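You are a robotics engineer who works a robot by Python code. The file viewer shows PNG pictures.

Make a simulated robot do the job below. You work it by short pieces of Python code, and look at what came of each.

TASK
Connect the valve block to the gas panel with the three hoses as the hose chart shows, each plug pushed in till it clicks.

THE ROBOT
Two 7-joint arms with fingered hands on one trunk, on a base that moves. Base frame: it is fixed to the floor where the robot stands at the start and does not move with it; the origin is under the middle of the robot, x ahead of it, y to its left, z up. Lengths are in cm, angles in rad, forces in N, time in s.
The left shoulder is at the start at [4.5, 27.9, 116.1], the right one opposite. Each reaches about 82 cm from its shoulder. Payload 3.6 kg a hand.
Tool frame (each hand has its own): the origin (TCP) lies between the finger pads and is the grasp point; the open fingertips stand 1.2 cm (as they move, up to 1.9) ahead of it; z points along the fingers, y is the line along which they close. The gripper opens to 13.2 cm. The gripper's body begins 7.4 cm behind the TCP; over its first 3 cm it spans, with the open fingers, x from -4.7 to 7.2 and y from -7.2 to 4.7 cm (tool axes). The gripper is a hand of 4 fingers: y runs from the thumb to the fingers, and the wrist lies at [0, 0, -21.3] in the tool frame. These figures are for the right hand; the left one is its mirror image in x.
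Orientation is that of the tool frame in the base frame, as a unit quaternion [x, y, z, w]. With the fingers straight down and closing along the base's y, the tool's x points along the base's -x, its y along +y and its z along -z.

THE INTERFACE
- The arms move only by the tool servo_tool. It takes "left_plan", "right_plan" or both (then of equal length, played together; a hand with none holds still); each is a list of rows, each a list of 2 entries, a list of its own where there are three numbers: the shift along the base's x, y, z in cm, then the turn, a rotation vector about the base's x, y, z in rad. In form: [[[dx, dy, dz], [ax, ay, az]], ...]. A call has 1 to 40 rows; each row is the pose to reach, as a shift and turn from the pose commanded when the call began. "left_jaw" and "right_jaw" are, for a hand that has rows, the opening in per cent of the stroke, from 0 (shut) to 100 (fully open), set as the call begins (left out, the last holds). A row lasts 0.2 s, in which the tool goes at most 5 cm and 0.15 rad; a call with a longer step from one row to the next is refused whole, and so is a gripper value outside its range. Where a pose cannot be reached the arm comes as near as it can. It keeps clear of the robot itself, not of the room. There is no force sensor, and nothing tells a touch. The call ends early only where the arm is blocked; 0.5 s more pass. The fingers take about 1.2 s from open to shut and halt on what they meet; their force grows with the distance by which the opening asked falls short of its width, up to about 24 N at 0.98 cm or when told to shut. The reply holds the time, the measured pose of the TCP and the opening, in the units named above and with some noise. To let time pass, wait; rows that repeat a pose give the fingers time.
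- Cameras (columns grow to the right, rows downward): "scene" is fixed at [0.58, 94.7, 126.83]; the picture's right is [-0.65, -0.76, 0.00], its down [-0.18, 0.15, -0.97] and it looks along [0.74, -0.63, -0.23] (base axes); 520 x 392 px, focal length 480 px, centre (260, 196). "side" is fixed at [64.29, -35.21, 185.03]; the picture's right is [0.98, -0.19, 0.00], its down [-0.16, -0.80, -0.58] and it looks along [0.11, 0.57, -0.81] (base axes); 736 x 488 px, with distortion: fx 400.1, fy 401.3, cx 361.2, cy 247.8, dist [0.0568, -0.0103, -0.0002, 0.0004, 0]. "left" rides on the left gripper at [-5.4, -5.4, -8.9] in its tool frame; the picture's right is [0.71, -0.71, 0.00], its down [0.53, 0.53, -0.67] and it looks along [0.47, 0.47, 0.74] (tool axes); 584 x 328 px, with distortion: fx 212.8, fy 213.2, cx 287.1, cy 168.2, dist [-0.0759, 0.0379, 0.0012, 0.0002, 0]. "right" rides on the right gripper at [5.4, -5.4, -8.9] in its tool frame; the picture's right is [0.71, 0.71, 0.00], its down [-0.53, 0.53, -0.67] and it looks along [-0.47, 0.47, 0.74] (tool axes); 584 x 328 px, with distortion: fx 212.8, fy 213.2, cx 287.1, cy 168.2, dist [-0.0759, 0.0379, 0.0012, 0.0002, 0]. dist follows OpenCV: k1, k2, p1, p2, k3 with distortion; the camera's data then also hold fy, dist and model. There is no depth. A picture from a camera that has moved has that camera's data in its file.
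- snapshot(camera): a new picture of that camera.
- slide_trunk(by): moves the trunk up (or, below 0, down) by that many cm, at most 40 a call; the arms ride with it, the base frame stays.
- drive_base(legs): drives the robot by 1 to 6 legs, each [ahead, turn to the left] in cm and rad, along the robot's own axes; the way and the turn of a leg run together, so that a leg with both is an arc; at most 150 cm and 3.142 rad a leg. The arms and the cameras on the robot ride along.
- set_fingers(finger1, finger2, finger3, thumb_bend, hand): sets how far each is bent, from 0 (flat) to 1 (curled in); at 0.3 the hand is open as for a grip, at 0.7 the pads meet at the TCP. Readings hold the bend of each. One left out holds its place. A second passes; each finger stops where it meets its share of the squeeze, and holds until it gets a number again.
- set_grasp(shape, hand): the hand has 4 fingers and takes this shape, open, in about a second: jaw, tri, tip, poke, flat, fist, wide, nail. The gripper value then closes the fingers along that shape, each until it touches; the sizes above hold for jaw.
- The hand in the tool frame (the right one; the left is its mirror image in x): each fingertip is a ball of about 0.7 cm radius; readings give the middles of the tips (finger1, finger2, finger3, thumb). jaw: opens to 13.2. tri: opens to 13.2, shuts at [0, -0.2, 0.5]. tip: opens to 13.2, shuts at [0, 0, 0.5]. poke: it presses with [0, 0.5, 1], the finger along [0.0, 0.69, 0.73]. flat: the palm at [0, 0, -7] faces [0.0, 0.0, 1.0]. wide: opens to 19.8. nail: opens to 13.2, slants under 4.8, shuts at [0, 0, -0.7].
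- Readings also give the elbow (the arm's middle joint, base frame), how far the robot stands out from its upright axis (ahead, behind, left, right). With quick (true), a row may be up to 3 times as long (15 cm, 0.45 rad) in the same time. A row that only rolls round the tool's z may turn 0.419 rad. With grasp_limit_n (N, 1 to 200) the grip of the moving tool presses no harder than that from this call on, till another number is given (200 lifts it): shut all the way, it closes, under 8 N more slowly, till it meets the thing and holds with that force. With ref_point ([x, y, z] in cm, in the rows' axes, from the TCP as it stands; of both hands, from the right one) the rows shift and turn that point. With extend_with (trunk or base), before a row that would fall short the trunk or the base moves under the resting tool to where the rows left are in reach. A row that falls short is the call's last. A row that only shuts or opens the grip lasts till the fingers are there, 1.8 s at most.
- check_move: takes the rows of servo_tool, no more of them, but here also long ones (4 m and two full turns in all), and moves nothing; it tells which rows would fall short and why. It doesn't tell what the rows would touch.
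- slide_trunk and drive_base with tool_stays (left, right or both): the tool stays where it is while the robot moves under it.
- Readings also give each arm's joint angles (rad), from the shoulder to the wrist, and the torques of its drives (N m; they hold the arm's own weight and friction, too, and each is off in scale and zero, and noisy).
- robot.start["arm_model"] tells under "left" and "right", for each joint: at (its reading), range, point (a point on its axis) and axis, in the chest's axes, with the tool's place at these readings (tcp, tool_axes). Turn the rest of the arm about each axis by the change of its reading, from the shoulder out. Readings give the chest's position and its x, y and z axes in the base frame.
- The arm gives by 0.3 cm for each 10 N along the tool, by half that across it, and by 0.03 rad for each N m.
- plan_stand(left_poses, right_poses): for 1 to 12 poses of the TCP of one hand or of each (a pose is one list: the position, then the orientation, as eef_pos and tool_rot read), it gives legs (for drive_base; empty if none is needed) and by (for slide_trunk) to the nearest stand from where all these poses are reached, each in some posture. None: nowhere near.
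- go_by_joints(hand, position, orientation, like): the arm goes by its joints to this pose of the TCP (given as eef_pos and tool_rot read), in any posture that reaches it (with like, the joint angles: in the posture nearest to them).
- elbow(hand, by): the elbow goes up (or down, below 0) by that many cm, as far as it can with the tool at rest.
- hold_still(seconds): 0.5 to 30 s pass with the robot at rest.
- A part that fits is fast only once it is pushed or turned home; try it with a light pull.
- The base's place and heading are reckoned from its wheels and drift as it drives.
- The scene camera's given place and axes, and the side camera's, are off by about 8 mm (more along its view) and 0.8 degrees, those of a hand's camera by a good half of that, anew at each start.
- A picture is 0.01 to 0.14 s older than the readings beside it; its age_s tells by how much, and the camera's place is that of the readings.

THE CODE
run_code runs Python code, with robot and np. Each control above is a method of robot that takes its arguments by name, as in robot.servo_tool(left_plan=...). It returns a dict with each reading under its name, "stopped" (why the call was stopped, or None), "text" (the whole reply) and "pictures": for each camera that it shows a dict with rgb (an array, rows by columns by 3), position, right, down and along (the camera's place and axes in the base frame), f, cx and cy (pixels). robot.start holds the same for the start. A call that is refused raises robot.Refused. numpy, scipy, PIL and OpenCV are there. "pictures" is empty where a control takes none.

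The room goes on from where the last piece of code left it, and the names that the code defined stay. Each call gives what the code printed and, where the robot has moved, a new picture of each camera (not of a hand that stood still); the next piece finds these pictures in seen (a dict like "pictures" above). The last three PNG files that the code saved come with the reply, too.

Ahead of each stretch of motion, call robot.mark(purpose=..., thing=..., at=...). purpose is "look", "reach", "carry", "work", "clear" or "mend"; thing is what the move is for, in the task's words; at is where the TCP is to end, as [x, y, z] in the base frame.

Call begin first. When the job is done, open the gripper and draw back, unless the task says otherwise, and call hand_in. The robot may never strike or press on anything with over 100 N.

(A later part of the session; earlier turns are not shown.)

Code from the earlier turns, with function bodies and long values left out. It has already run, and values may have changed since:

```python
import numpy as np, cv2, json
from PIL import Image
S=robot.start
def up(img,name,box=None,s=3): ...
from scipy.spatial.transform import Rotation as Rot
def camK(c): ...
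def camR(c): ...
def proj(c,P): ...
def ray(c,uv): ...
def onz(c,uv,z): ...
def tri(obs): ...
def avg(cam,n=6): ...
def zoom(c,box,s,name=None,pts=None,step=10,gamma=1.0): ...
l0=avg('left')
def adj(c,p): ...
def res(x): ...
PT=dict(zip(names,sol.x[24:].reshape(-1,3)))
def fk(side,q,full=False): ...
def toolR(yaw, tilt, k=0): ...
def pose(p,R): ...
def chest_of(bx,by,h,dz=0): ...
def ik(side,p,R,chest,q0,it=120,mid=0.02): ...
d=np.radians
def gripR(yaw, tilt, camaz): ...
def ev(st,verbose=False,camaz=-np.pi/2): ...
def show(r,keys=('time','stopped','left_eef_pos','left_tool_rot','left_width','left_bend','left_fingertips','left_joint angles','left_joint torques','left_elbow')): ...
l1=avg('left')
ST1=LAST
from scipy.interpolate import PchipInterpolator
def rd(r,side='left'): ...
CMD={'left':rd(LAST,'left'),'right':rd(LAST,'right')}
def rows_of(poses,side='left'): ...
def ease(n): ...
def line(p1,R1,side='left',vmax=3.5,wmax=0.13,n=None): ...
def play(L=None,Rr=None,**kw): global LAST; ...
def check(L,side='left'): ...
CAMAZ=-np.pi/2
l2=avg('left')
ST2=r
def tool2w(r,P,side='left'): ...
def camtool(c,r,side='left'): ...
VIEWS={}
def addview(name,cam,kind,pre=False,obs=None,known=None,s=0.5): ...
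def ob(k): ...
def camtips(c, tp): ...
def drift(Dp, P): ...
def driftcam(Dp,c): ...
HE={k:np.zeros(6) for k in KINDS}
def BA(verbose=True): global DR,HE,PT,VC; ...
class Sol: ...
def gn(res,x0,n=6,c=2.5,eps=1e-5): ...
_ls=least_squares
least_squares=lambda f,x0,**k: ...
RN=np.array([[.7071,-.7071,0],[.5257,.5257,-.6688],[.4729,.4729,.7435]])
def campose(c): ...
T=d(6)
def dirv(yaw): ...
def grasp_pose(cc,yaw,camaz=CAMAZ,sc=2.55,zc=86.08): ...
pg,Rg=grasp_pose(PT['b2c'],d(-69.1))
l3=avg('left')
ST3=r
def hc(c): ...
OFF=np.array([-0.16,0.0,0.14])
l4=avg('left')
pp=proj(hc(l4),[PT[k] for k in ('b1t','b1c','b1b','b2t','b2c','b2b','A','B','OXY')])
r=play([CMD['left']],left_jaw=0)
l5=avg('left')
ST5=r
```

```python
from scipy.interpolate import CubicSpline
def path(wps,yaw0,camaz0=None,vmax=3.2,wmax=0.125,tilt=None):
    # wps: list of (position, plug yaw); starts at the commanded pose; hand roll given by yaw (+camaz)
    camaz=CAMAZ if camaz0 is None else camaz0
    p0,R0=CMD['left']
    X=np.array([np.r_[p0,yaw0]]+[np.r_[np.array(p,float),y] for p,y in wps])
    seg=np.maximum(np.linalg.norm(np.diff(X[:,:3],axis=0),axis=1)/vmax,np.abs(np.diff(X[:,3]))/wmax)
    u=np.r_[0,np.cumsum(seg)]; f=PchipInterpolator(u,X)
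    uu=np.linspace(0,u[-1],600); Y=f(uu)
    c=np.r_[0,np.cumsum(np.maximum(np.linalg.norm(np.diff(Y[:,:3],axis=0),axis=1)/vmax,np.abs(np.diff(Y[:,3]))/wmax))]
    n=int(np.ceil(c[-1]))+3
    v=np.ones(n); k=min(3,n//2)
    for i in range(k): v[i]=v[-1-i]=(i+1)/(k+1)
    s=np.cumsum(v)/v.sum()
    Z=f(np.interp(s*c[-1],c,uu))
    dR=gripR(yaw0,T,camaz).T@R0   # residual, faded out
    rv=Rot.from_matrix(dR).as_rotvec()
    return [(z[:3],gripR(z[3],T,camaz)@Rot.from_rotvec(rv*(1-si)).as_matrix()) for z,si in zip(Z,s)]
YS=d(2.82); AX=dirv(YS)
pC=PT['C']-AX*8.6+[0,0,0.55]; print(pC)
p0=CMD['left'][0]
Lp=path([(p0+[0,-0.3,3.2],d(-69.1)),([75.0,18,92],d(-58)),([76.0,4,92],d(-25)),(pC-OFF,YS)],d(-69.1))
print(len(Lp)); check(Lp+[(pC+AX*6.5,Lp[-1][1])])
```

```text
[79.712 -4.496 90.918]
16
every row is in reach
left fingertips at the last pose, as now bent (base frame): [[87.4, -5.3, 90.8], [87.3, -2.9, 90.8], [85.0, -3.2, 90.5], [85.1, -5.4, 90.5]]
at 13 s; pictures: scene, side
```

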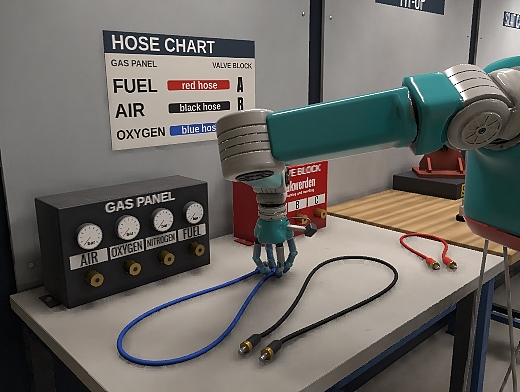

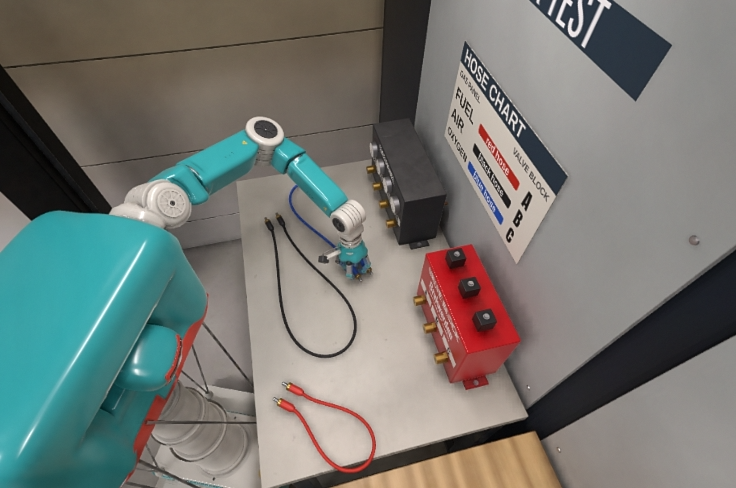

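```python
robot.mark(purpose='carry',thing='blue hose plug to valve block socket C',at=[85.6,-4.2,90.9])
r=play(Lp)
l6=avg('left'); ST6=r; sc6=avg('scene'); sd6=avg('side')
pp=proj(hc(l6),[PT[k] for k in ('A','B','C')]); print(pp,campose(l6)[0]-pC)
zoom(l6,(100,100,360,250),6,'a.png',pts=pp,gamma=0.8)
a=zoom(sc6,(290,170,390,250),9); b=zoom(sd6,(360,310,460,390),9)
Image.fromarray(np.hstack([a,b])).save('b.png')
```

```text
t 16.9 pos [79.83 -4.6  90.97] err [-0.042 -0.104  0.192] rot err [ 0.001  0.004 -0.004] w 2.41
 q [1.147, 0.449, -0.99, 1.117, -2.077, 1.543, -1.141] elbow [63.86, 20.56, 113.35] tips [[-1.79, -0.03, 0.31], [-0.02, 1.69, 0.37], [1.55, -0.02, 0.39], [0.04, -1.58, 0.29]]
[[214.411 263.213]
 [193.229 224.175]
 [156.404 153.646]] [ 0.02  -0.232  0.091]
at 17 s; pictures: scene, left, side, a.png, b.png
```

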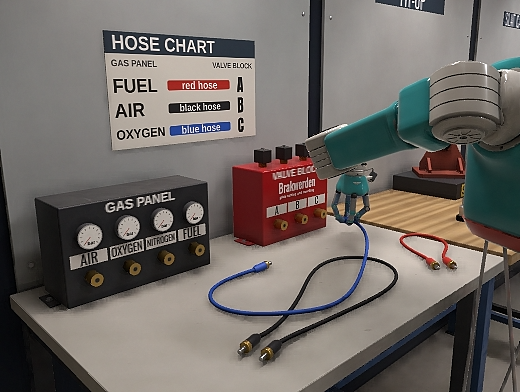

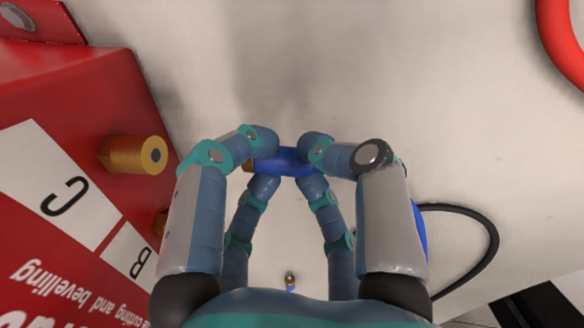

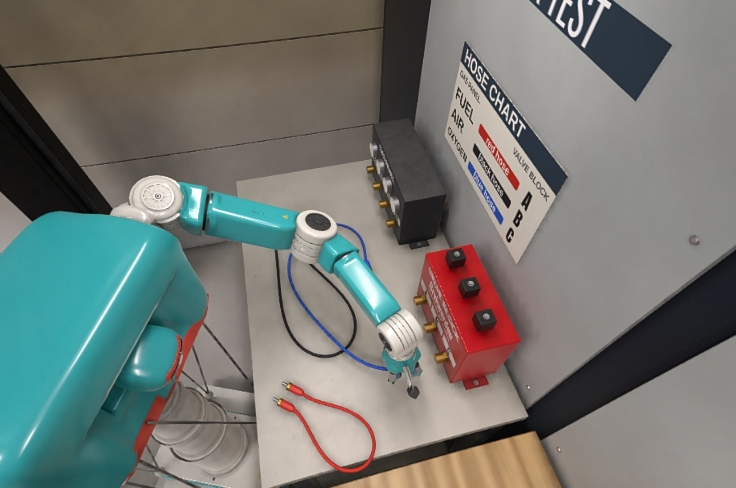

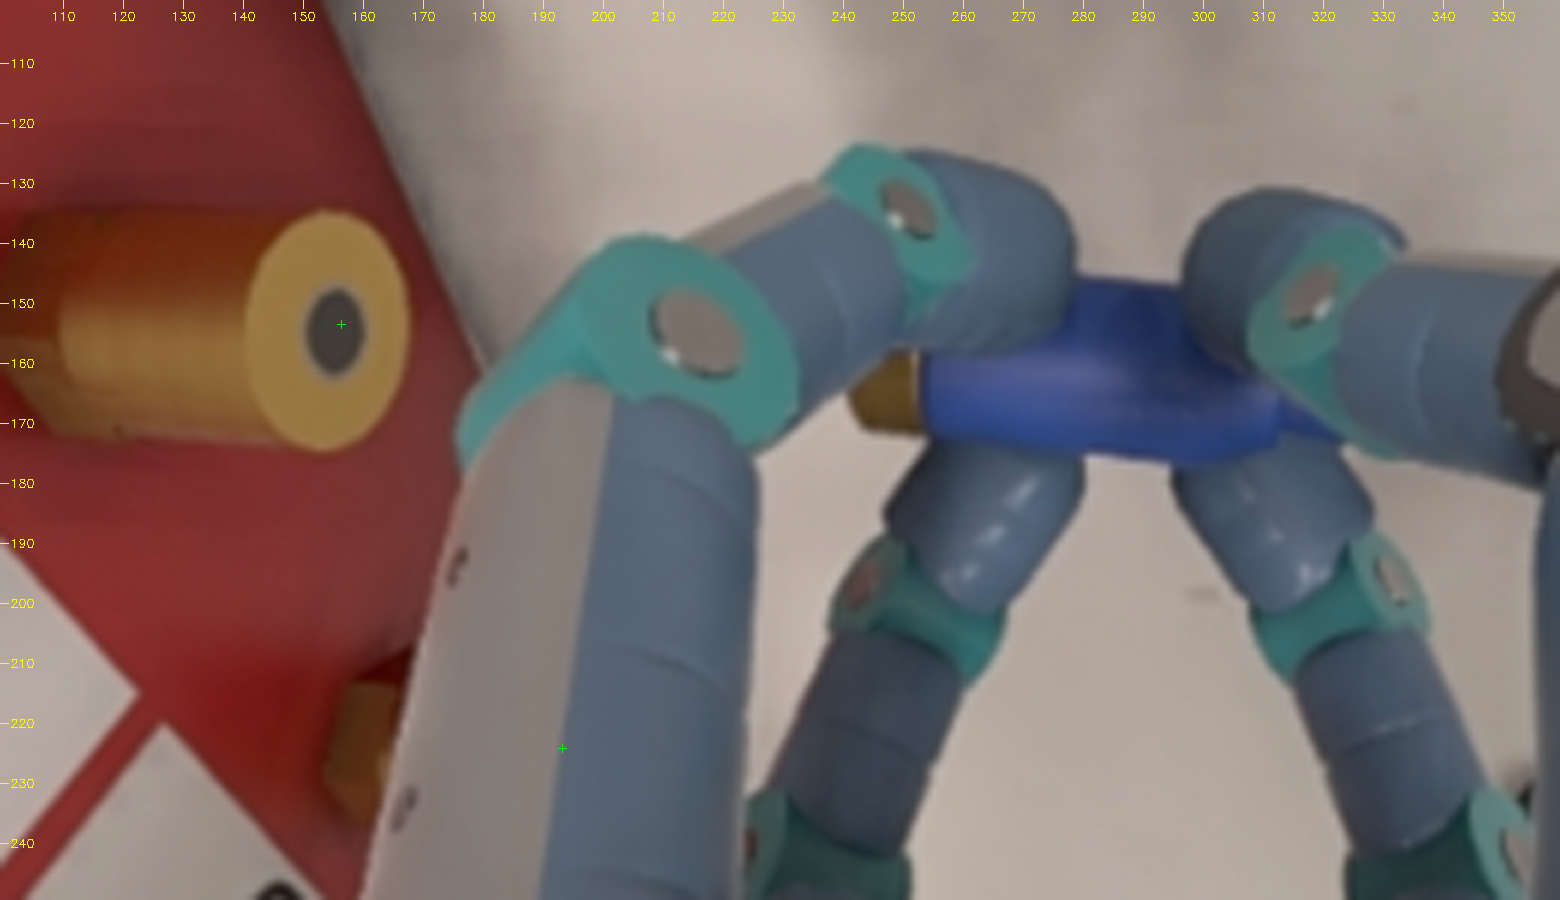

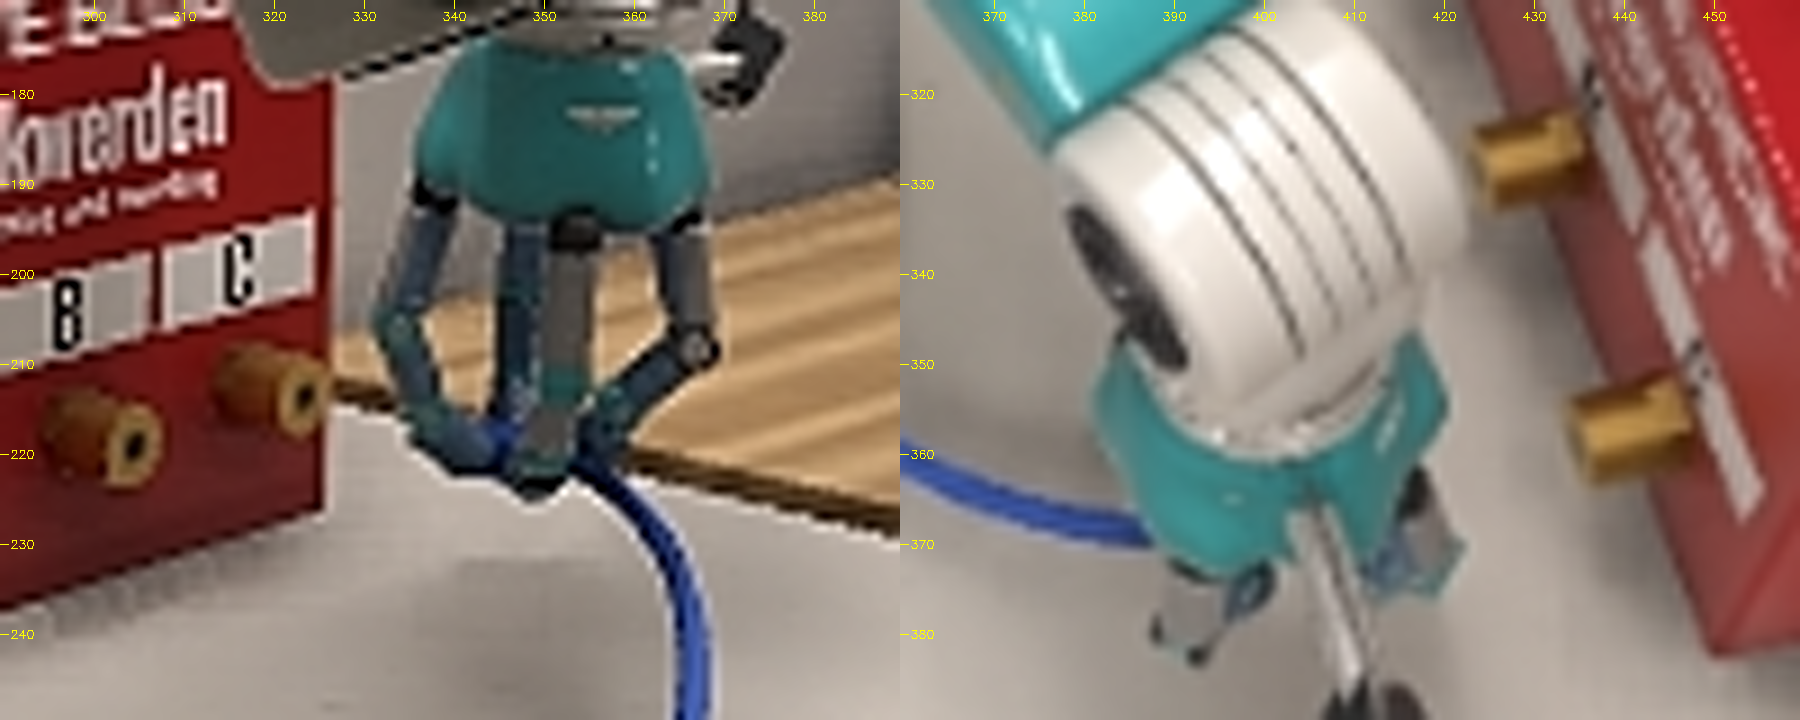

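```python
from scipy.ndimage import map_coordinates, gaussian_filter
def rays(c,uv):
    K,dd=camK(c)
    n=cv2.undistortPointsIter(np.array(uv,float).reshape(-1,1,2),K,dd,None,None,(3,50,1e-9)).reshape(-1,2)
    v=np.c_[n,np.ones(len(n))]@camR(c); return v/np.linalg.norm(v,axis=1,keepdims=True)
def edge(img,p,nrm,w=2.5):
    # strongest colour step along nrm near p
    t=np.arange(-w-1,w+1.01,0.1); P=np.array(p)+t[:,None]*np.array(nrm); tn=np.array([-nrm[1],nrm[0]])
    V=np.mean([np.stack([map_coordinates(img[...,k],[(P+o*tn)[:,1],(P+o*tn)[:,0]],order=3,prefilter=False,mode='nearest') for k in range(3)],1) for o in(-.7,0,.7)],0)
    g=np.linalg.norm(np.gradient(V,axis=0),axis=1); m=np.abs(t)<=w
    i=np.argmax(np.where(m,g,0))
    return P[i],g[i]*10,abs(t[i])<w-0.05
def lin(img): return 255*(img.astype(float)/255)**1.0
def edges(c,p0,p1,n,w=2.0):
    img=lin(c['rgb']); p0=np.array(p0,float);p1=np.array(p1,float); tt=(p1-p0)/np.linalg.norm(p1-p0); nr=np.array([-tt[1],tt[0]])
    out=[edge(img,p0+(p1-p0)*s,nr,w) for s in np.linspace(0,1,n)]
    return np.array([o[0] for o in out if o[2]])
def toolcam(he=None):
    c=dict(l2); c['position']=np.array([-5.4,-5.4,-8.87]); c['right'],c['down'],c['along']=RN
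    return adj(c,HE['l'] if he is None else he)
def axis_dist(o,V,c,u):
    n=np.cross(V,u); n/=np.linalg.norm(n,axis=1,keepdims=True); return np.abs(n@(c-o))
def ring_res(o,V,c,u,s,R):
    # axial place (behind the collar's front) at which each ray meets the cylinder of radius R
    w=o-c; Vp=V-np.outer(V@u,u); wp=w-(w@u)*u
    a=(Vp**2).sum(1); b=Vp@wp; cc=wp@wp-R*R
    t=(-b-np.sqrt(np.maximum(b*b-a*cc,0)))/a
    return -((w+V*t[:,None])@u)-s
E4=dict(top=edges(l4,(264,143.8),(302,145.6),16),bot=edges(l4,(262,173.4),(300,175.5),16),bd=edges(l4,(257.3,152),(256.8,169),8),fr=edges(l4,(243.2,153),(243.4,166),6),bk=edges(l4,(317.8,153),(317.3,168),6),
        nt=edges(l4,(232,149.8),(241,150.3),4,1.2),nb=edges(l4,(226,163),(241,163.4),6),cb=edges(l4,(248,173),(255,173.2),4,1.5))
E5=dict(top=edges(l5,(280,144.4),(294,146.3),8),bot=edges(l5,(258,173.3),(298,176.3),16),bd=edges(l5,(255,159),(255.3,171),6),bk=edges(l5,(314.6,166),(314.2,170),3))
E6=dict(top=edges(l6,(280,145.2),(294,146.8),8),bot=edges(l6,(256,172.6),(297,176.4),16),bd=edges(l6,(253,160),(253.5,170),6,1.5),fr=edges(l6,(240.7,165.5),(241.6,168.5),3,1.5),bk=edges(l6,(312.6,168),(312.2,172),3))
ims=[zoom(c,(215,130,335,190),12,pts=np.vstack(list(E.values())),gamma=.8) for c,E in((l4,E4),(l5,E5),(l6,E6))]
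Image.fromarray(np.vstack([ims[0],ims[2]])).save('a.png')
for E in (E4,E5,E6):
    a=np.polyfit(*E['top'].T,1); b=np.polyfit(*E['bot'].T,1)
    print('slopes',a[0],b[0],'top/bot at 287',np.polyval(a,287),np.polyval(b,287),np.polyval(b,287)-np.polyval(a,287),'bd',E['bd'][:,0].mean(),'bk',E['bk'][:,0].mean())
tcam=toolcam(); print(tcam['position'])
Rg_=gripR(0,T,CAMAZ); print('nominal plug axis in tool',Rg_.T@[1,0,0])
```

```text
Traceback (most recent call last):
  File "code22", line 34, in <module>
    ims=[zoom(c,(215,130,335,190),12,pts=np.vstack(list(E.values())),gamma=.8) for c,E in((l4,E4),(l5,E5),(l6,E6))]
                                         ~~~~~~~~~^^^^^^^^^^^^^^^^^^
ValueError: all the input array dimensions except for the concatenation axis must match exactly, but along dimension 1, the array at index 0 has size 2 and the array at index 6 has size 0
at 17 s; pictures: none, as the robot has not moved
```

```python
def edges(c,p0,p1,n,w=2.0):
    img=lin(c['rgb']); p0=np.array(p0,float);p1=np.array(p1,float); tt=(p1-p0)/np.linalg.norm(p1-p0); nr=np.array([-tt[1],tt[0]])
    out=[edge(img,p0+(p1-p0)*s,nr,w) for s in np.linspace(0,1,n)]
    return np.array([o[0] for o in out if o[2]]).reshape(-1,2)
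E4['nb']=edges(l4,(226,163),(241,163.4),6,3)
ims=[zoom(c,(215,130,335,190),12,pts=np.vstack([e.reshape(-1,2) for e in E.values()]),gamma=.8) for c,E in((l4,E4),(l5,E5),(l6,E6))]
Image.fromarray(np.vstack([ims[0],ims[2]])).save('a.png')
for E in (E4,E5,E6):
    a=np.polyfit(*E['top'].T,1); b=np.polyfit(*E['bot'].T,1)
    print('slopes',a[0],b[0],'top/bot at 287',np.polyval(a,287),np.polyval(b,287),np.polyval(b,287)-np.polyval(a,287),'bd',E['bd'][:,0].mean(),'bk',E['bk'][:,0].mean())
tcam=toolcam(); print(tcam['position'])
Rg_=gripR(0,T,CAMAZ); print('nominal plug axis in tool',Rg_.T@[1,0,0])
```

```text
slopes 0.06212862412195741 0.04937806928232198 top/bot at 287 144.67301409562617 174.94025113097365 30.267237035347478 bd 256.1004106332589 bk 316.9170182255799
slopes 0.18314410749024207 0.1255793139609296 top/bot at 287 145.43886023977743 175.71631315733896 30.277452917561533 bd 254.36691134364696 bk 314.4331679063403
slopes 0.10167984201541509 0.1454645533546496 top/bot at 287 145.9120556686906 175.97061273140002 30.05855706270941 bd 253.05024953222446 bk 312.300496280979
[-5.658 -5.567 -8.958]
nominal plug axis in tool [-0.703  0.703  0.105]
at 17 s; pictures: a.png
```

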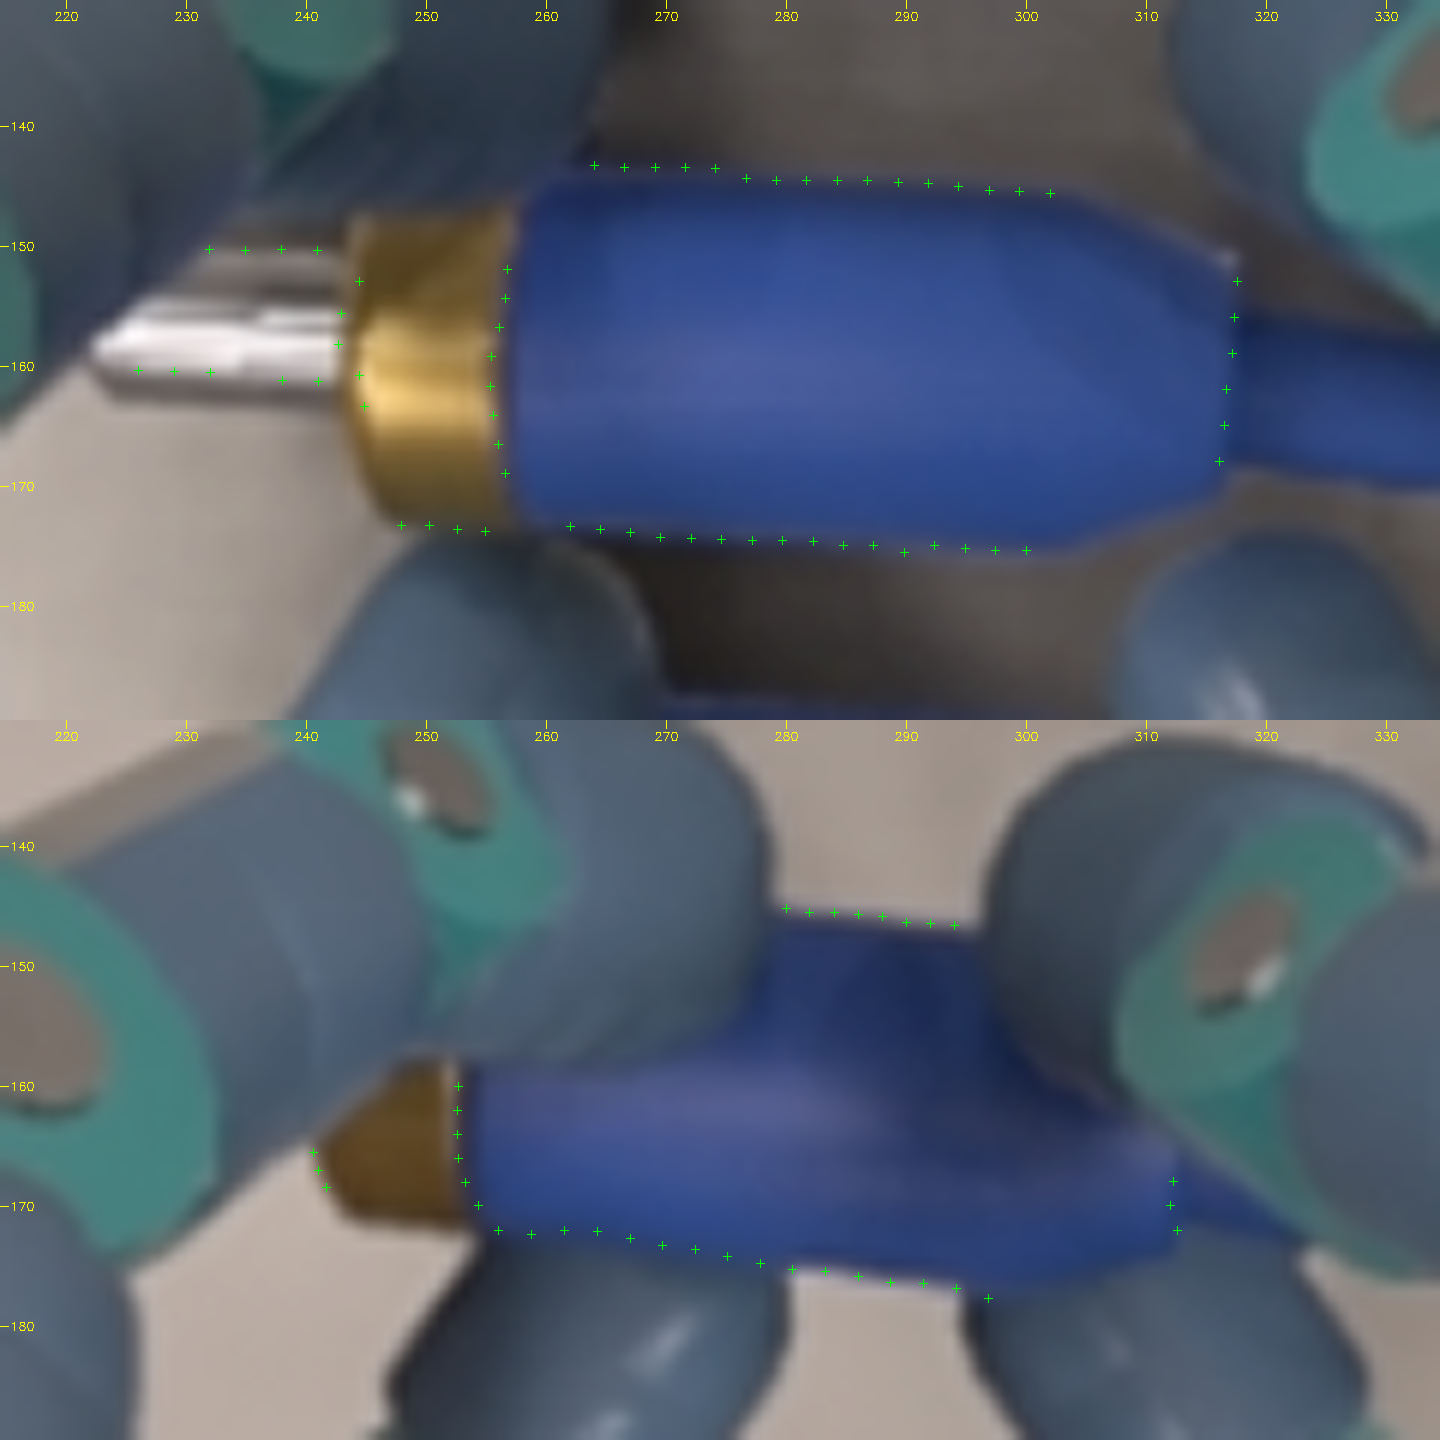

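```python
def circ(c,u,R,n=36):
    a=np.cross(u,[0,0,1.]);a/=np.linalg.norm(a);b=np.cross(u,a);t=np.arange(n)*2*np.pi/n
    return c+R*(np.outer(np.cos(t),a)+np.outer(np.sin(t),b))
def rim_edges(cam,c,u,R,w=2.0,n=48,sel=None):
    uv=proj(cam,circ(c,u,R,n)); img=lin(cam['rgb']); tg=np.roll(uv,-1,0)-np.roll(uv,1,0); tg/=np.linalg.norm(tg,axis=1,keepdims=True)
    out=[]
    for p,t in zip(uv,tg):
        if not(3<p[0]<img.shape[1]-4 and 3<p[1]<img.shape[0]-4): continue
        if sel is not None and not sel(p): continue
        e=edge(img,p,np.array([-t[1],t[0]]),w)
        if e[2] and e[1]>4: out.append(e[0])
    return np.array(out).reshape(-1,2)
def fit_rim(cam,c,R=1.2,sel=None):
    # centre's ray and radius/distance of a socket face; centre kept in the plane of the face
    c=np.array(c); a=np.cross(AX,[0,0,1.]); x=np.array([0,0,R,0.43])
    for it,w in enumerate((3,2,1.5)):
        cc=c+x[0]*a+x[1]*np.array([0,0,1.])
        Eo=rim_edges(cam,cc,AX,x[2],w,sel=sel); Ei=rim_edges(cam,cc,AX,x[3],min(w,2),24,sel=sel)
        def f(x):
            cc=c+x[0]*a+x[1]*np.array([0,0,1.]); r=[]
            for E,Rr in((Eo,x[2]),(Ei,x[3])):
                V=rays(cam,E); t=((cc-cam['position'])@AX)/(V@AX); r+=list(np.linalg.norm(cam['position']+V*t[:,None]-cc,axis=1)-Rr)
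            return np.array(r)/0.015
        s=_ls(f,x,loss='soft_l1'); x=s.x
    cc=c+x[0]*a+x[1]*np.array([0,0,1.])
    return cc,x[2],x[3],proj(cam,cc)[0],np.vstack([Eo,Ei])
ims=[]
for nm,c,k in (('l2',l2,'A'),('l2',l2,'B'),('l2',l2,'OXY'),('l3',l3,'A'),('l4',l4,'A'),('l6',l6,'C')):
    cc,Ro,Ri,uv,E=fit_rim(hc(c),PT[k]); print(nm,k,cc-PT[k],'R %.3f %.3f'%(Ro,Ri),uv)
    x0=int(max(0,uv[0]-35));y0=int(min(328-60,uv[1]-30)); ims.append(zoom(c,(x0,y0,x0+70,y0+60),7,pts=E))
    if nm=='l2': VIEWS['l2']['obs'][k]=(*uv,.25)
    else: addview(nm,c,'l',False,{k:(*uv,.25)})
Image.fromarray(np.vstack([np.hstack(ims[:3]),np.hstack(ims[3:])])).save('a.png')
r6=avg('right'); pr=proj(adj(r6,HE['r']),[PT['C'],PT['B'],CMD['left'][0]]); print(pr)
x0,y0=int(pr[2][0]-40),int(pr[2][1]-35); zoom(r6,(x0,y0,x0+80,y0+70),14,'b.png',pts=pr,gamma=.7)
```

```text
l2 A [ 0.    -0.005  0.029] R 1.251 0.411 [100.655 186.661]
l2 B [ 0.001 -0.029  0.017] R 1.255 0.422 [ 17.139 160.818]
l2 OXY [ 0.002 -0.043  0.015] R 1.254 0.404 [457.465 304.082]
l3 A [-0.003  0.067  0.034] R 1.247 0.421 [ 58.723 226.676]
l4 A [-0.002  0.043 -0.091] R 1.246 0.426 [ 24.698 254.887]
l6 C [ 0.    -0.005  0.128] R 1.249 0.437 [155.258 154.83 ]
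[[317.164 218.589]
 [336.997 223.073]
 [328.808 205.532]]
at 17 s; pictures: a.png, b.png
```

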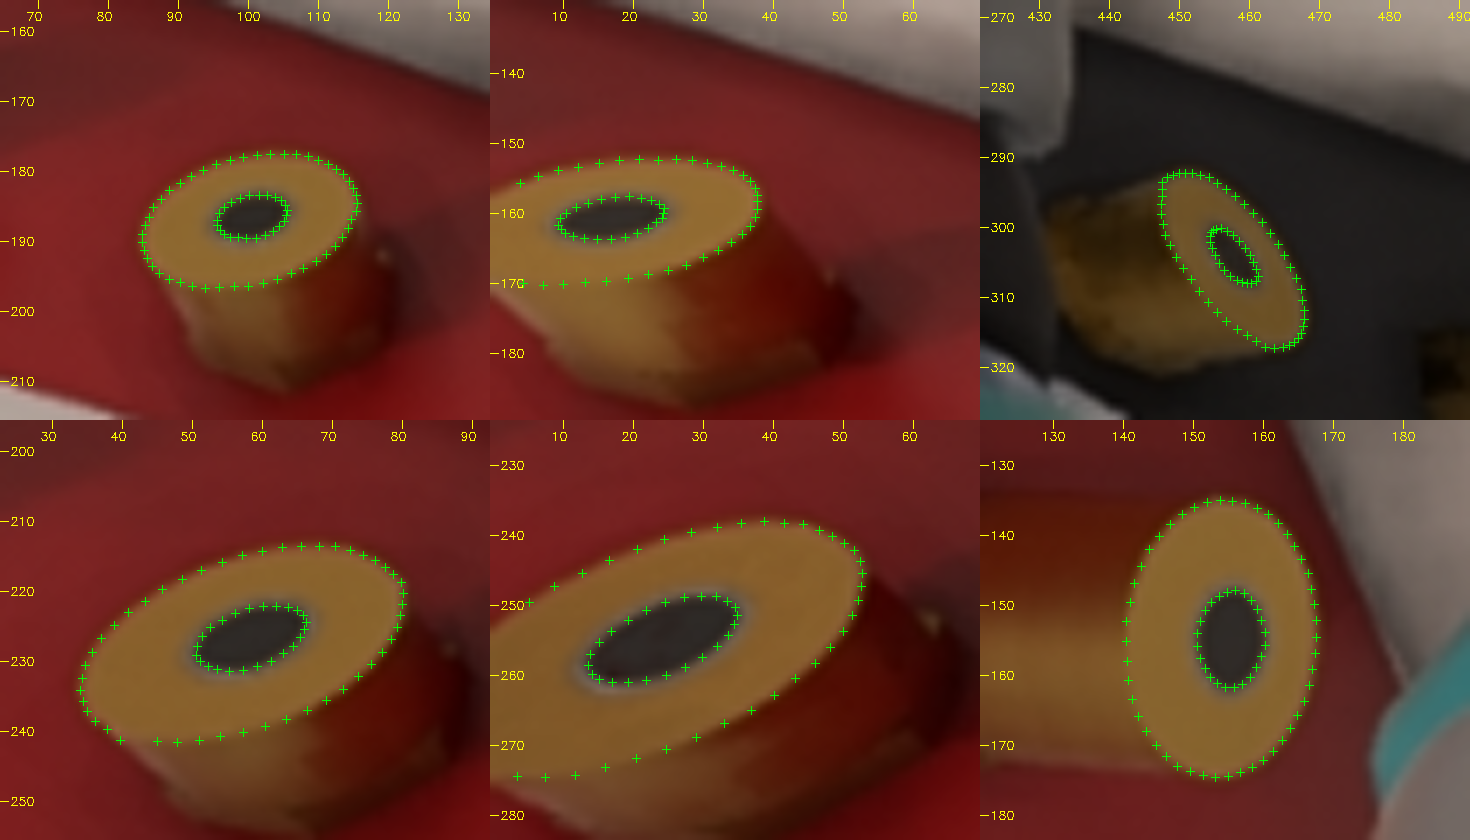

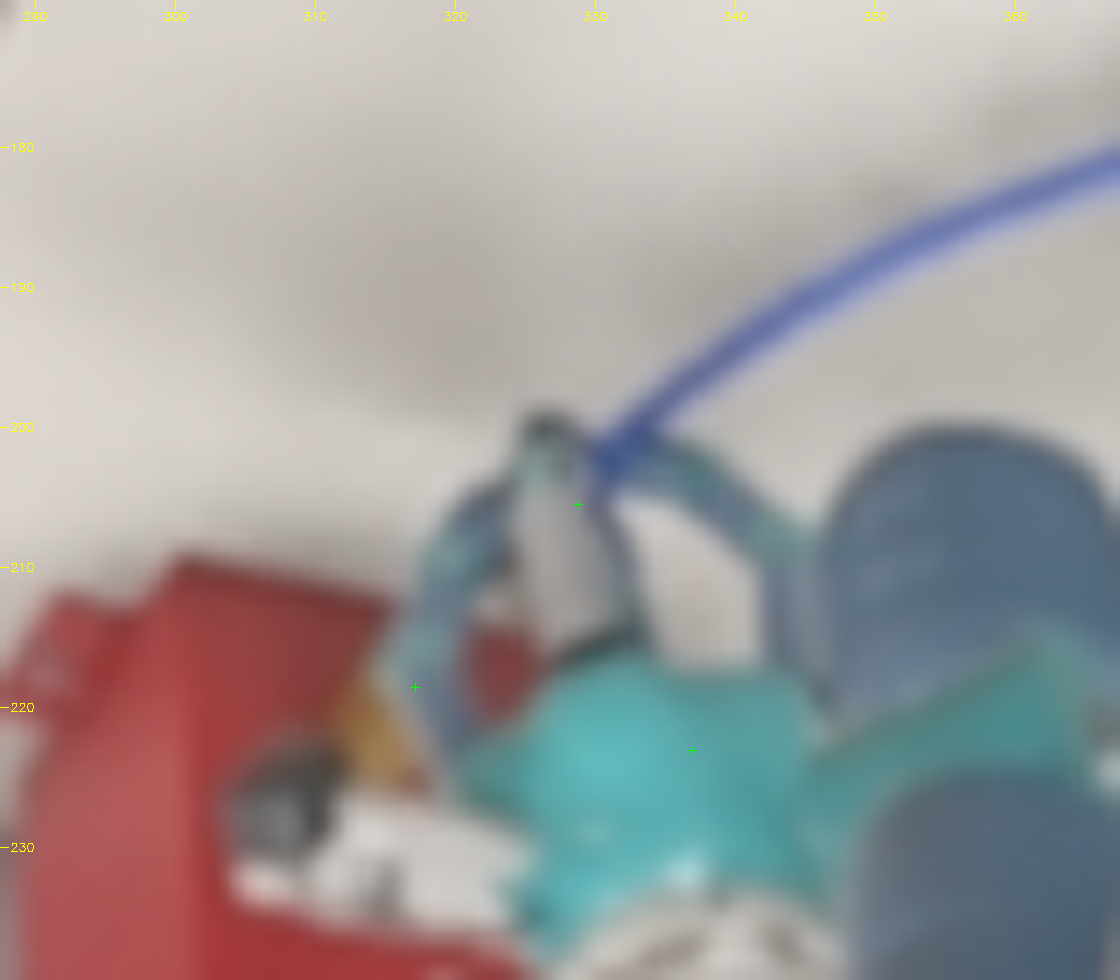

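```python
SD=BA(False)
for n in ('AIR','OXY','NIT','FUEL','A','B','C','b2c','b1c'): print(n,PT[n])
tcam=toolcam()
RB,RC=0.9,0.95
G0=gripR(0,0,CAMAZ)   # tool -> grip frame (x forward, y left, z up), hand upright
def gcam(camaz=CAMAZ):
    G=gripR(0,0,camaz); c=dict(toolcam()); c['position']=G@c['position']
    for k in('right','down','along'): c[k]=G@np.array(c[k])
    return c
def udir(yaw,pit): return np.array([np.cos(yaw)*np.cos(pit),np.sin(yaw)*np.cos(pit),np.sin(pit)])
SB=0.7;SK=4.2
def fit_plug(E,tips=None,camaz=CAMAZ,verbose=True):
    g=gcam(camaz); o=g['position']; G=gripR(0,0,camaz)
    Vs={k:rays(g,v) for k,v in E.items() if len(v)}
    if tips is not None:
        tp=np.array(tips)@G.T; fr=tp[tp[:,0]>0].mean(0); rr=tp[tp[:,0]<0].mean(0)
    def f(x):
        c=x[:3];u=udir(x[3],x[4]);r=[]
        for k,V in Vs.items():
            if k in('top','bot'): r+=list((axis_dist(o,V,c,u)-RB)/0.012*min(1,(4/len(V))**.5))
            elif k in('cb','ct'): r+=list((axis_dist(o,V,c,u)-RC)/0.02*min(1,(2/len(V))**.5))
            elif k=='bd': r+=list(ring_res(o,V,c,u,SB,RC)/0.03)
            elif k=='fr': r+=list(ring_res(o,V,c,u,0,RC)/0.06)
            elif k=='bk': r+=list(ring_res(o,V,c,u,SK,0.6)/0.06)
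        if tips is not None:
            for q in(fr,rr): r.append(((c+u*(q[0]-c[0])/u[0])[1]-q[1])/0.04)
        else: r.append(x[3]/0.01)
        return np.array(r)
    s=_ls(f,[2.6,0,-0.8,0,-0.1],loss='soft_l1'); x=s.x; c=x[:3];u=udir(x[3],x[4])
    if verbose:
        print('collar front',c,'yaw %.3f pitch %.3f'%(x[3],x[4]),'axis at x=0',c-u*c[0]/u[0],'tip',c+1.3*u,'cost %.1f'%s.cost)
        print({k:round(float((axis_dist(o,V,c,u)).mean()),3) for k,V in Vs.items() if k in('top','bot','cb','ct')},{k:round(float(ring_res(o,Vs[k],c,u,0,R_).mean()),2) for k,R_ in(('bd',RC),('fr',RC),('bk',.6)) if k in Vs})
    return G.T@c,G.T@u
c4,u4=fit_plug({k:E4[k] for k in('top','bot','cb','bd','fr','bk')})
p4,R4=campose(l4); print('world',p4+R4@c4,R4@u4)
E6b=dict(E6); E6b['bot']=edges(l6,(282,175.4),(293,176.7),7); E6b['cb']=edges(l6,(245.5,171.3),(252,172),4)
tp=(np.array(ST5['left_fingertips'])+np.array(ST6['left_fingertips']))/2
c6,u6=fit_plug(E6b,tp)
def socket_in_tool(c,key,sel=None):
    cam=hc(c); cc,Ro,Ri,uv,E=fit_rim(cam,PT[key],1.25,sel)
    cw=cam['position']+(cc-cam['position'])*1.25/Ro
    p,R=campose(c); print(key,'seen at',cw,'R %.3f'%Ro,'vs map',cw-PT[key]); return R.T@(cw-p),R.T@AX,E
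s6,a6,_=socket_in_tool(l6,'C')
p6,R6=campose(l6)
print('plug front world',p6+R6@c6,'axis',R6@u6,'socket',p6+R6@s6, 'AX',AX)
```

```text
cost 55.38646176913939 drift [0.168 0.015 0.001]
[[ 0.501  0.041  0.422 -0.002 -0.002 -0.006]
 [-0.493 -0.23   0.781  0.003 -0.002  0.002]
 [-0.058 -0.186 -0.28   0.     0.002  0.005]
 [ 0.33   0.008 -0.115  0.006  0.006  0.003]]
sd l [0.062 0.061 0.086 0.003 0.002 0.002]
AIR [85.264 62.615 90.37 ]
OXY [85.677 54.631 90.37 ]
NIT [86.088 46.648 90.371]
FUEL [86.499 38.666 90.372]
A [87.575 11.87  90.37 ]
B [87.963  3.923 90.375]
C [88.353 -4.022 90.382]
b2c [74.827 25.044 86.069]
b1c [78.401 26.421 86.057]
collar front [ 2.482  0.207 -1.06 ] yaw -0.004 pitch -0.075 axis at x=0 [ 0.     0.217 -0.874] tip [ 3.779  0.203 -1.157] cost 10.8
{'top': 0.907, 'bot': 0.908, 'cb': 0.945} {'bd': 0.71, 'fr': 0.01, 'bk': 4.15}
world [75.256 24.713 85.674] [ 0.357 -0.934  0.029]
collar front [ 2.535  0.409 -1.407] yaw 0.066 pitch -0.237 axis at x=0 [ 0.     0.241 -0.793] tip [ 3.796  0.492 -1.712] cost 17.5
{'top': 0.892, 'bot': 0.894, 'cb': 0.947} {'bd': 0.72, 'fr': -0.08, 'bk': 4.14}
C seen at [88.291 -4.084 90.503] R 1.259 vs map [-0.062 -0.061  0.121]
plug front world [82.379 -4.199 89.875] axis [ 0.985  0.108 -0.132] socket [88.291 -4.084 90.503] AX [0.999 0.049 0.   ]
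at 17 s; pictures: none, as the robot has not moved
```

```python
E2=dict(top=edges(l2,(268,104.2),(293,105.3),12),bot=edges(l2,(268,125.7),(293,127),12),bd=edges(l2,(263,109),(262.3,117),5),bk=edges(l2,(306.3,114),(305.8,121),4))
E3=dict(top=edges(l3,(270,124.3),(303,125.7),12),bot=edges(l3,(269,150.2),(303,151.7),12),bd=edges(l3,(264.8,143),(265,148),3))
F2=dict(top=edges(l2,(271,142.4),(293,143.7),12),bot=edges(l2,(271,161),(293,162.2),12),bd=edges(l2,(267.3,146),(266.5,157),5))
F3=dict(top=edges(l3,(273,166.3),(301,168),12),bot=edges(l3,(272,188.7),(300,190.3),12))
F4=dict(top=edges(l4,(273,187.7),(299,189.5),12),bot=edges(l4,(267,212.4),(298,214.3),12))
def fit_world(sets,c0,yaw0):
    def f(x):
        c=x[:3];u=udir(x[3],x[4]);r=[]
        for cam,E in sets:
            o=cam['position']
            for k,v in E.items():
                V=rays(cam,v)
                if k in('top','bot'): r+=list((axis_dist(o,V,c,u)-x[5])/0.02)
                elif k=='bd': r+=list(ring_res(o,V,c,u,SB,x[5]+.05)/0.06)
        return np.array(r)
    s=_ls(f,np.r_[c0,yaw0,0,0.9],loss='soft_l1'); print(s.x,s.cost); return s.x
x=fit_world([(VC['l2'],E2),(VC['l3'],E3),(VC['l4'],E4)],PT['b2c'],d(-69))
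x=fit_world([(VC['l2'],F2),(VC['l3'],F3),(VC['l4'],F4)],PT['b1c'],d(-69))
for nm,c in (('l2',l2),('l3',l3),('l4',l4),('l6',l6)): print(nm,VC[nm]['position']-hc(c)['position'])
for cam,E in [(VC['l2'],E2),(VC['l3'],E3),(VC['l4'],E4),(VC['l2'],F2),(VC['l3'],F3),(VC['l4'],F4)]:
    # radius if the axis lies level at z=86.03
    def f(x):
        c=np.array([x[0],x[1],86.03]);u=udir(x[2],0)
        return np.r_[axis_dist(cam['position'],rays(cam,E['top']),c,u)-x[3],axis_dist(cam['position'],rays(cam,E['bot']),c,u)-x[3],1e-3*(x[1]-26)]
    print(_ls(f,[74.5 if E in (E2,E3,E4) else 78.5,26,d(-69),.9]).x) if False else None
    n1=np.linalg.svd(rays(cam,E['top']))[2][2]; V=rays(cam,E['bot']); ang=np.abs(np.arcsin(V@n1)).mean()
    vm=rays(cam,[(E['top'].mean(0)+E['bot'].mean(0))/2])[0]; D=(86.03-cam['position'][2])/vm[2]
    print('D %.2f R %.3f'%(D,D*np.sin(ang/2)))
```

```text
[75.006 24.734 86.019 -1.2    0.03   0.878] 25.72471198676412
[78.651 26.221 85.843 -1.161 -0.016  0.876] 12.377407883299545
l2 [ 0.023  0.014 -0.017]
l3 [-0.006 -0.003 -0.013]
l4 [ 0.008 -0.002  0.04 ]
l6 [-0.014 -0.011 -0.024]
D 17.79 R 0.874
D 14.28 R 0.869
D 12.33 R 0.872
D 19.83 R 0.864
D 16.69 R 0.862
D 14.97 R 0.869
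at 17 s; pictures: none, as the robot has not moved
```

```python
RB,RC,SB,SK=0.87,0.915,0.69,4.03
c4,u4=fit_plug({k:E4[k] for k in('top','bot','cb','bd','fr','bk')})
print('world',p4+R4@c4,R4@u4)
print(tp@G0.T)
c6,u6=fit_plug(E6b,tp)
print('plug front world',p6+R6@c6,'axis',R6@u6,'socket',p6+R6@s6, 'AX',AX)
c6n,u6n=fit_plug(E6b,None)
print('plug front world',p6+R6@c6n,'axis',R6@u6n)
# the fingertips as the picture shows them
zoom(l6,(230,115,345,205),13,'a.png',pts=np.vstack([proj(toolcam(),tp),proj(toolcam(),[c6n,c6n+1.3*u6n,c6n-4*u6n])]),gamma=.7)
```

```text
collar front [ 2.402 -0.086 -0.703] yaw -0.002 pitch -0.077 axis at x=0 [ 0.    -0.081 -0.516] tip [ 3.698 -0.089 -0.803] cost 8.2
{'top': 0.874, 'bot': 0.874, 'cb': 0.912} {'bd': 0.69, 'fr': 0.02, 'bk': 4.0}
world [74.942 24.717 86.023] [ 0.358 -0.933  0.026]
[[ 1.259 -1.273 -0.345]
 [ 1.209  1.181 -0.37 ]
 [-1.11   1.138 -0.44 ]
 [-1.167 -1.082 -0.29 ]]
collar front [ 2.536 -0.011 -0.929] yaw -0.012 pitch -0.157 axis at x=0 [ 0.     0.02  -0.528] tip [ 3.82  -0.027 -1.132] cost 3.9
{'top': 0.867, 'bot': 0.868, 'cb': 0.914} {'bd': 0.7, 'fr': -0.01, 'bk': 3.99}
plug front world [82.349 -4.621 90.35 ] axis [ 0.998  0.032 -0.052] socket [88.291 -4.084 90.503] AX [0.999 0.049 0.   ]
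collar front [ 2.534  0.051 -0.993] yaw 0.001 pitch -0.169 axis at x=0 [ 0.     0.049 -0.561] tip [ 3.816  0.052 -1.211] cost 2.8
{'top': 0.871, 'bot': 0.871, 'cb': 0.915} {'bd': 0.7, 'fr': -0.02, 'bk': 4.01}
plug front world [82.352 -4.559 90.286] axis [ 0.997  0.045 -0.064]
at 17 s; pictures: a.png
```

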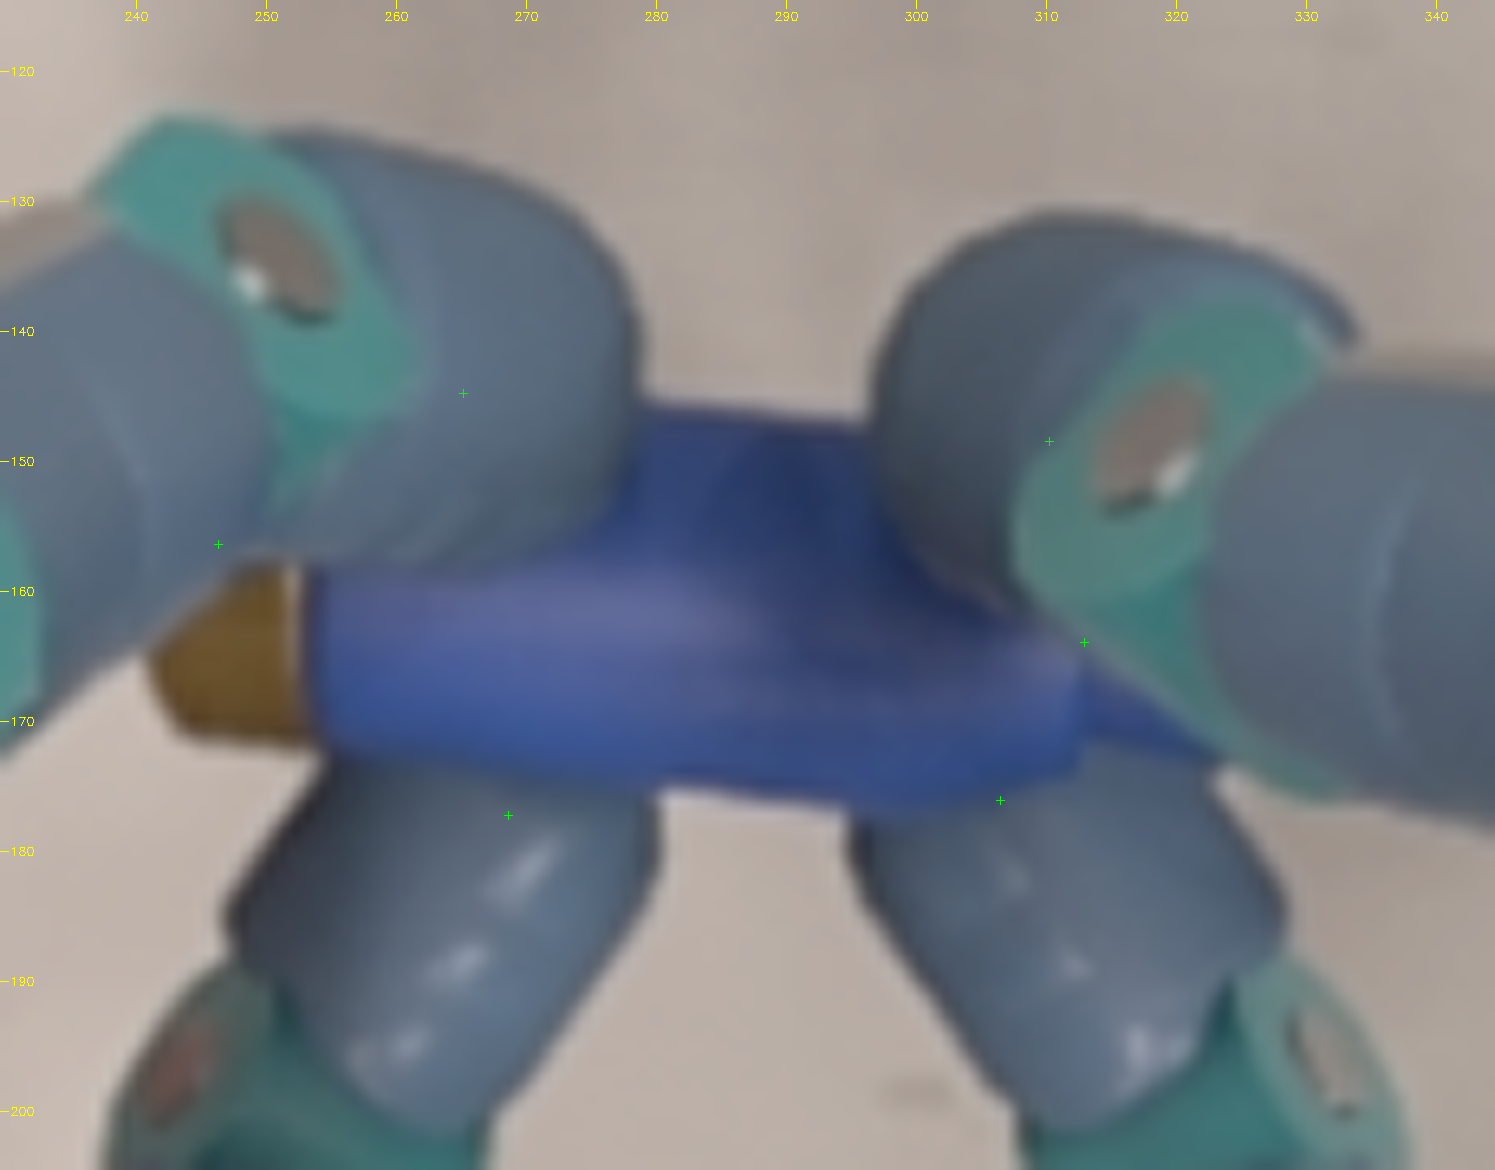

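```python
def aim(cam,c,u,s,gap,ax=None,base=None):
    # commanded pose that puts the collar's front `gap` before the socket face, axis on axis
    ax=AX if ax is None else ax
    p,R=campose(cam); pc,Rc=base if base is not None else CMD['left']
    uw=R@u; v=np.cross(uw,ax); dR=Rot.from_rotvec(v/np.linalg.norm(v)*np.arcsin(np.linalg.norm(v))).as_matrix()
    pn=(p+R@s)-ax*gap-dR@R@c
    return pc+(pn-p),dR@Rc
cP=(c6+c6n)/2; uP=(u6+u6n)/2; uP/=np.linalg.norm(uP)
pin,Rin=aim(l6,cP,uP,s6,0); print(pin,CMD['left'][0])
p0,R0=CMD['left']
rv=Rot.from_matrix(Rin@R0.T).as_rotvec()
g0=(pin-p0)@AX; lat=(pin-p0)-g0*AX
Lp=[(p0+AX*a+lat*b,Rot.from_rotvec(rv*b).as_matrix()@R0) for a,b in ((0.6,.3),(1.7,.7),(2.8,1),(3.6,1),(g0-1.8,1))]
print(g0,lat)
r=play(Lp)
l7=avg('left'); ST7=r; print(campose(l7)[0]-CMD['left'][0],campose(l6)[0]-p0, r['left_joint torques'])
sC=p6+R6@s6
pp=np.vstack([proj(hc(l7),circ(sC,AX,1.25,16)),proj(toolcam(),[cP,cP+1.3*uP])])
zoom(l7,(130,100,330,250),7,'a.png',pts=pp,gamma=.8)
sc7=avg('scene'); zoom(sc7,(290,170,370,250),12,'b.png')
```

```text
[85.778 -4.019 90.809] [79.872 -4.496 90.778]
5.922671485104601 [-0.009  0.185  0.031]
t 18.4 pos [83.99 -4.25 91.08] err [ 0.009 -0.143  0.271] rot err [ 0.001 -0.002  0.004] w 2.4
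 q [1.192, 0.421, -1.005, 0.951, -2.103, 1.466, -1.225] elbow [63.69, 19.07, 114.41] tips [[-1.77, 0.08, 0.45], [-0.02, 1.69, 0.37], [1.55, -0.02, 0.39], [0.04, -1.58, 0.29]]
[-0.012 -0.127  0.196] [-0.14  -0.232  0.231] [17.28, 3.12, 3.55, 3.55, -0.16, -0.24, 0.23]
at 18 s; pictures: scene, left, side, a.png, b.png
```

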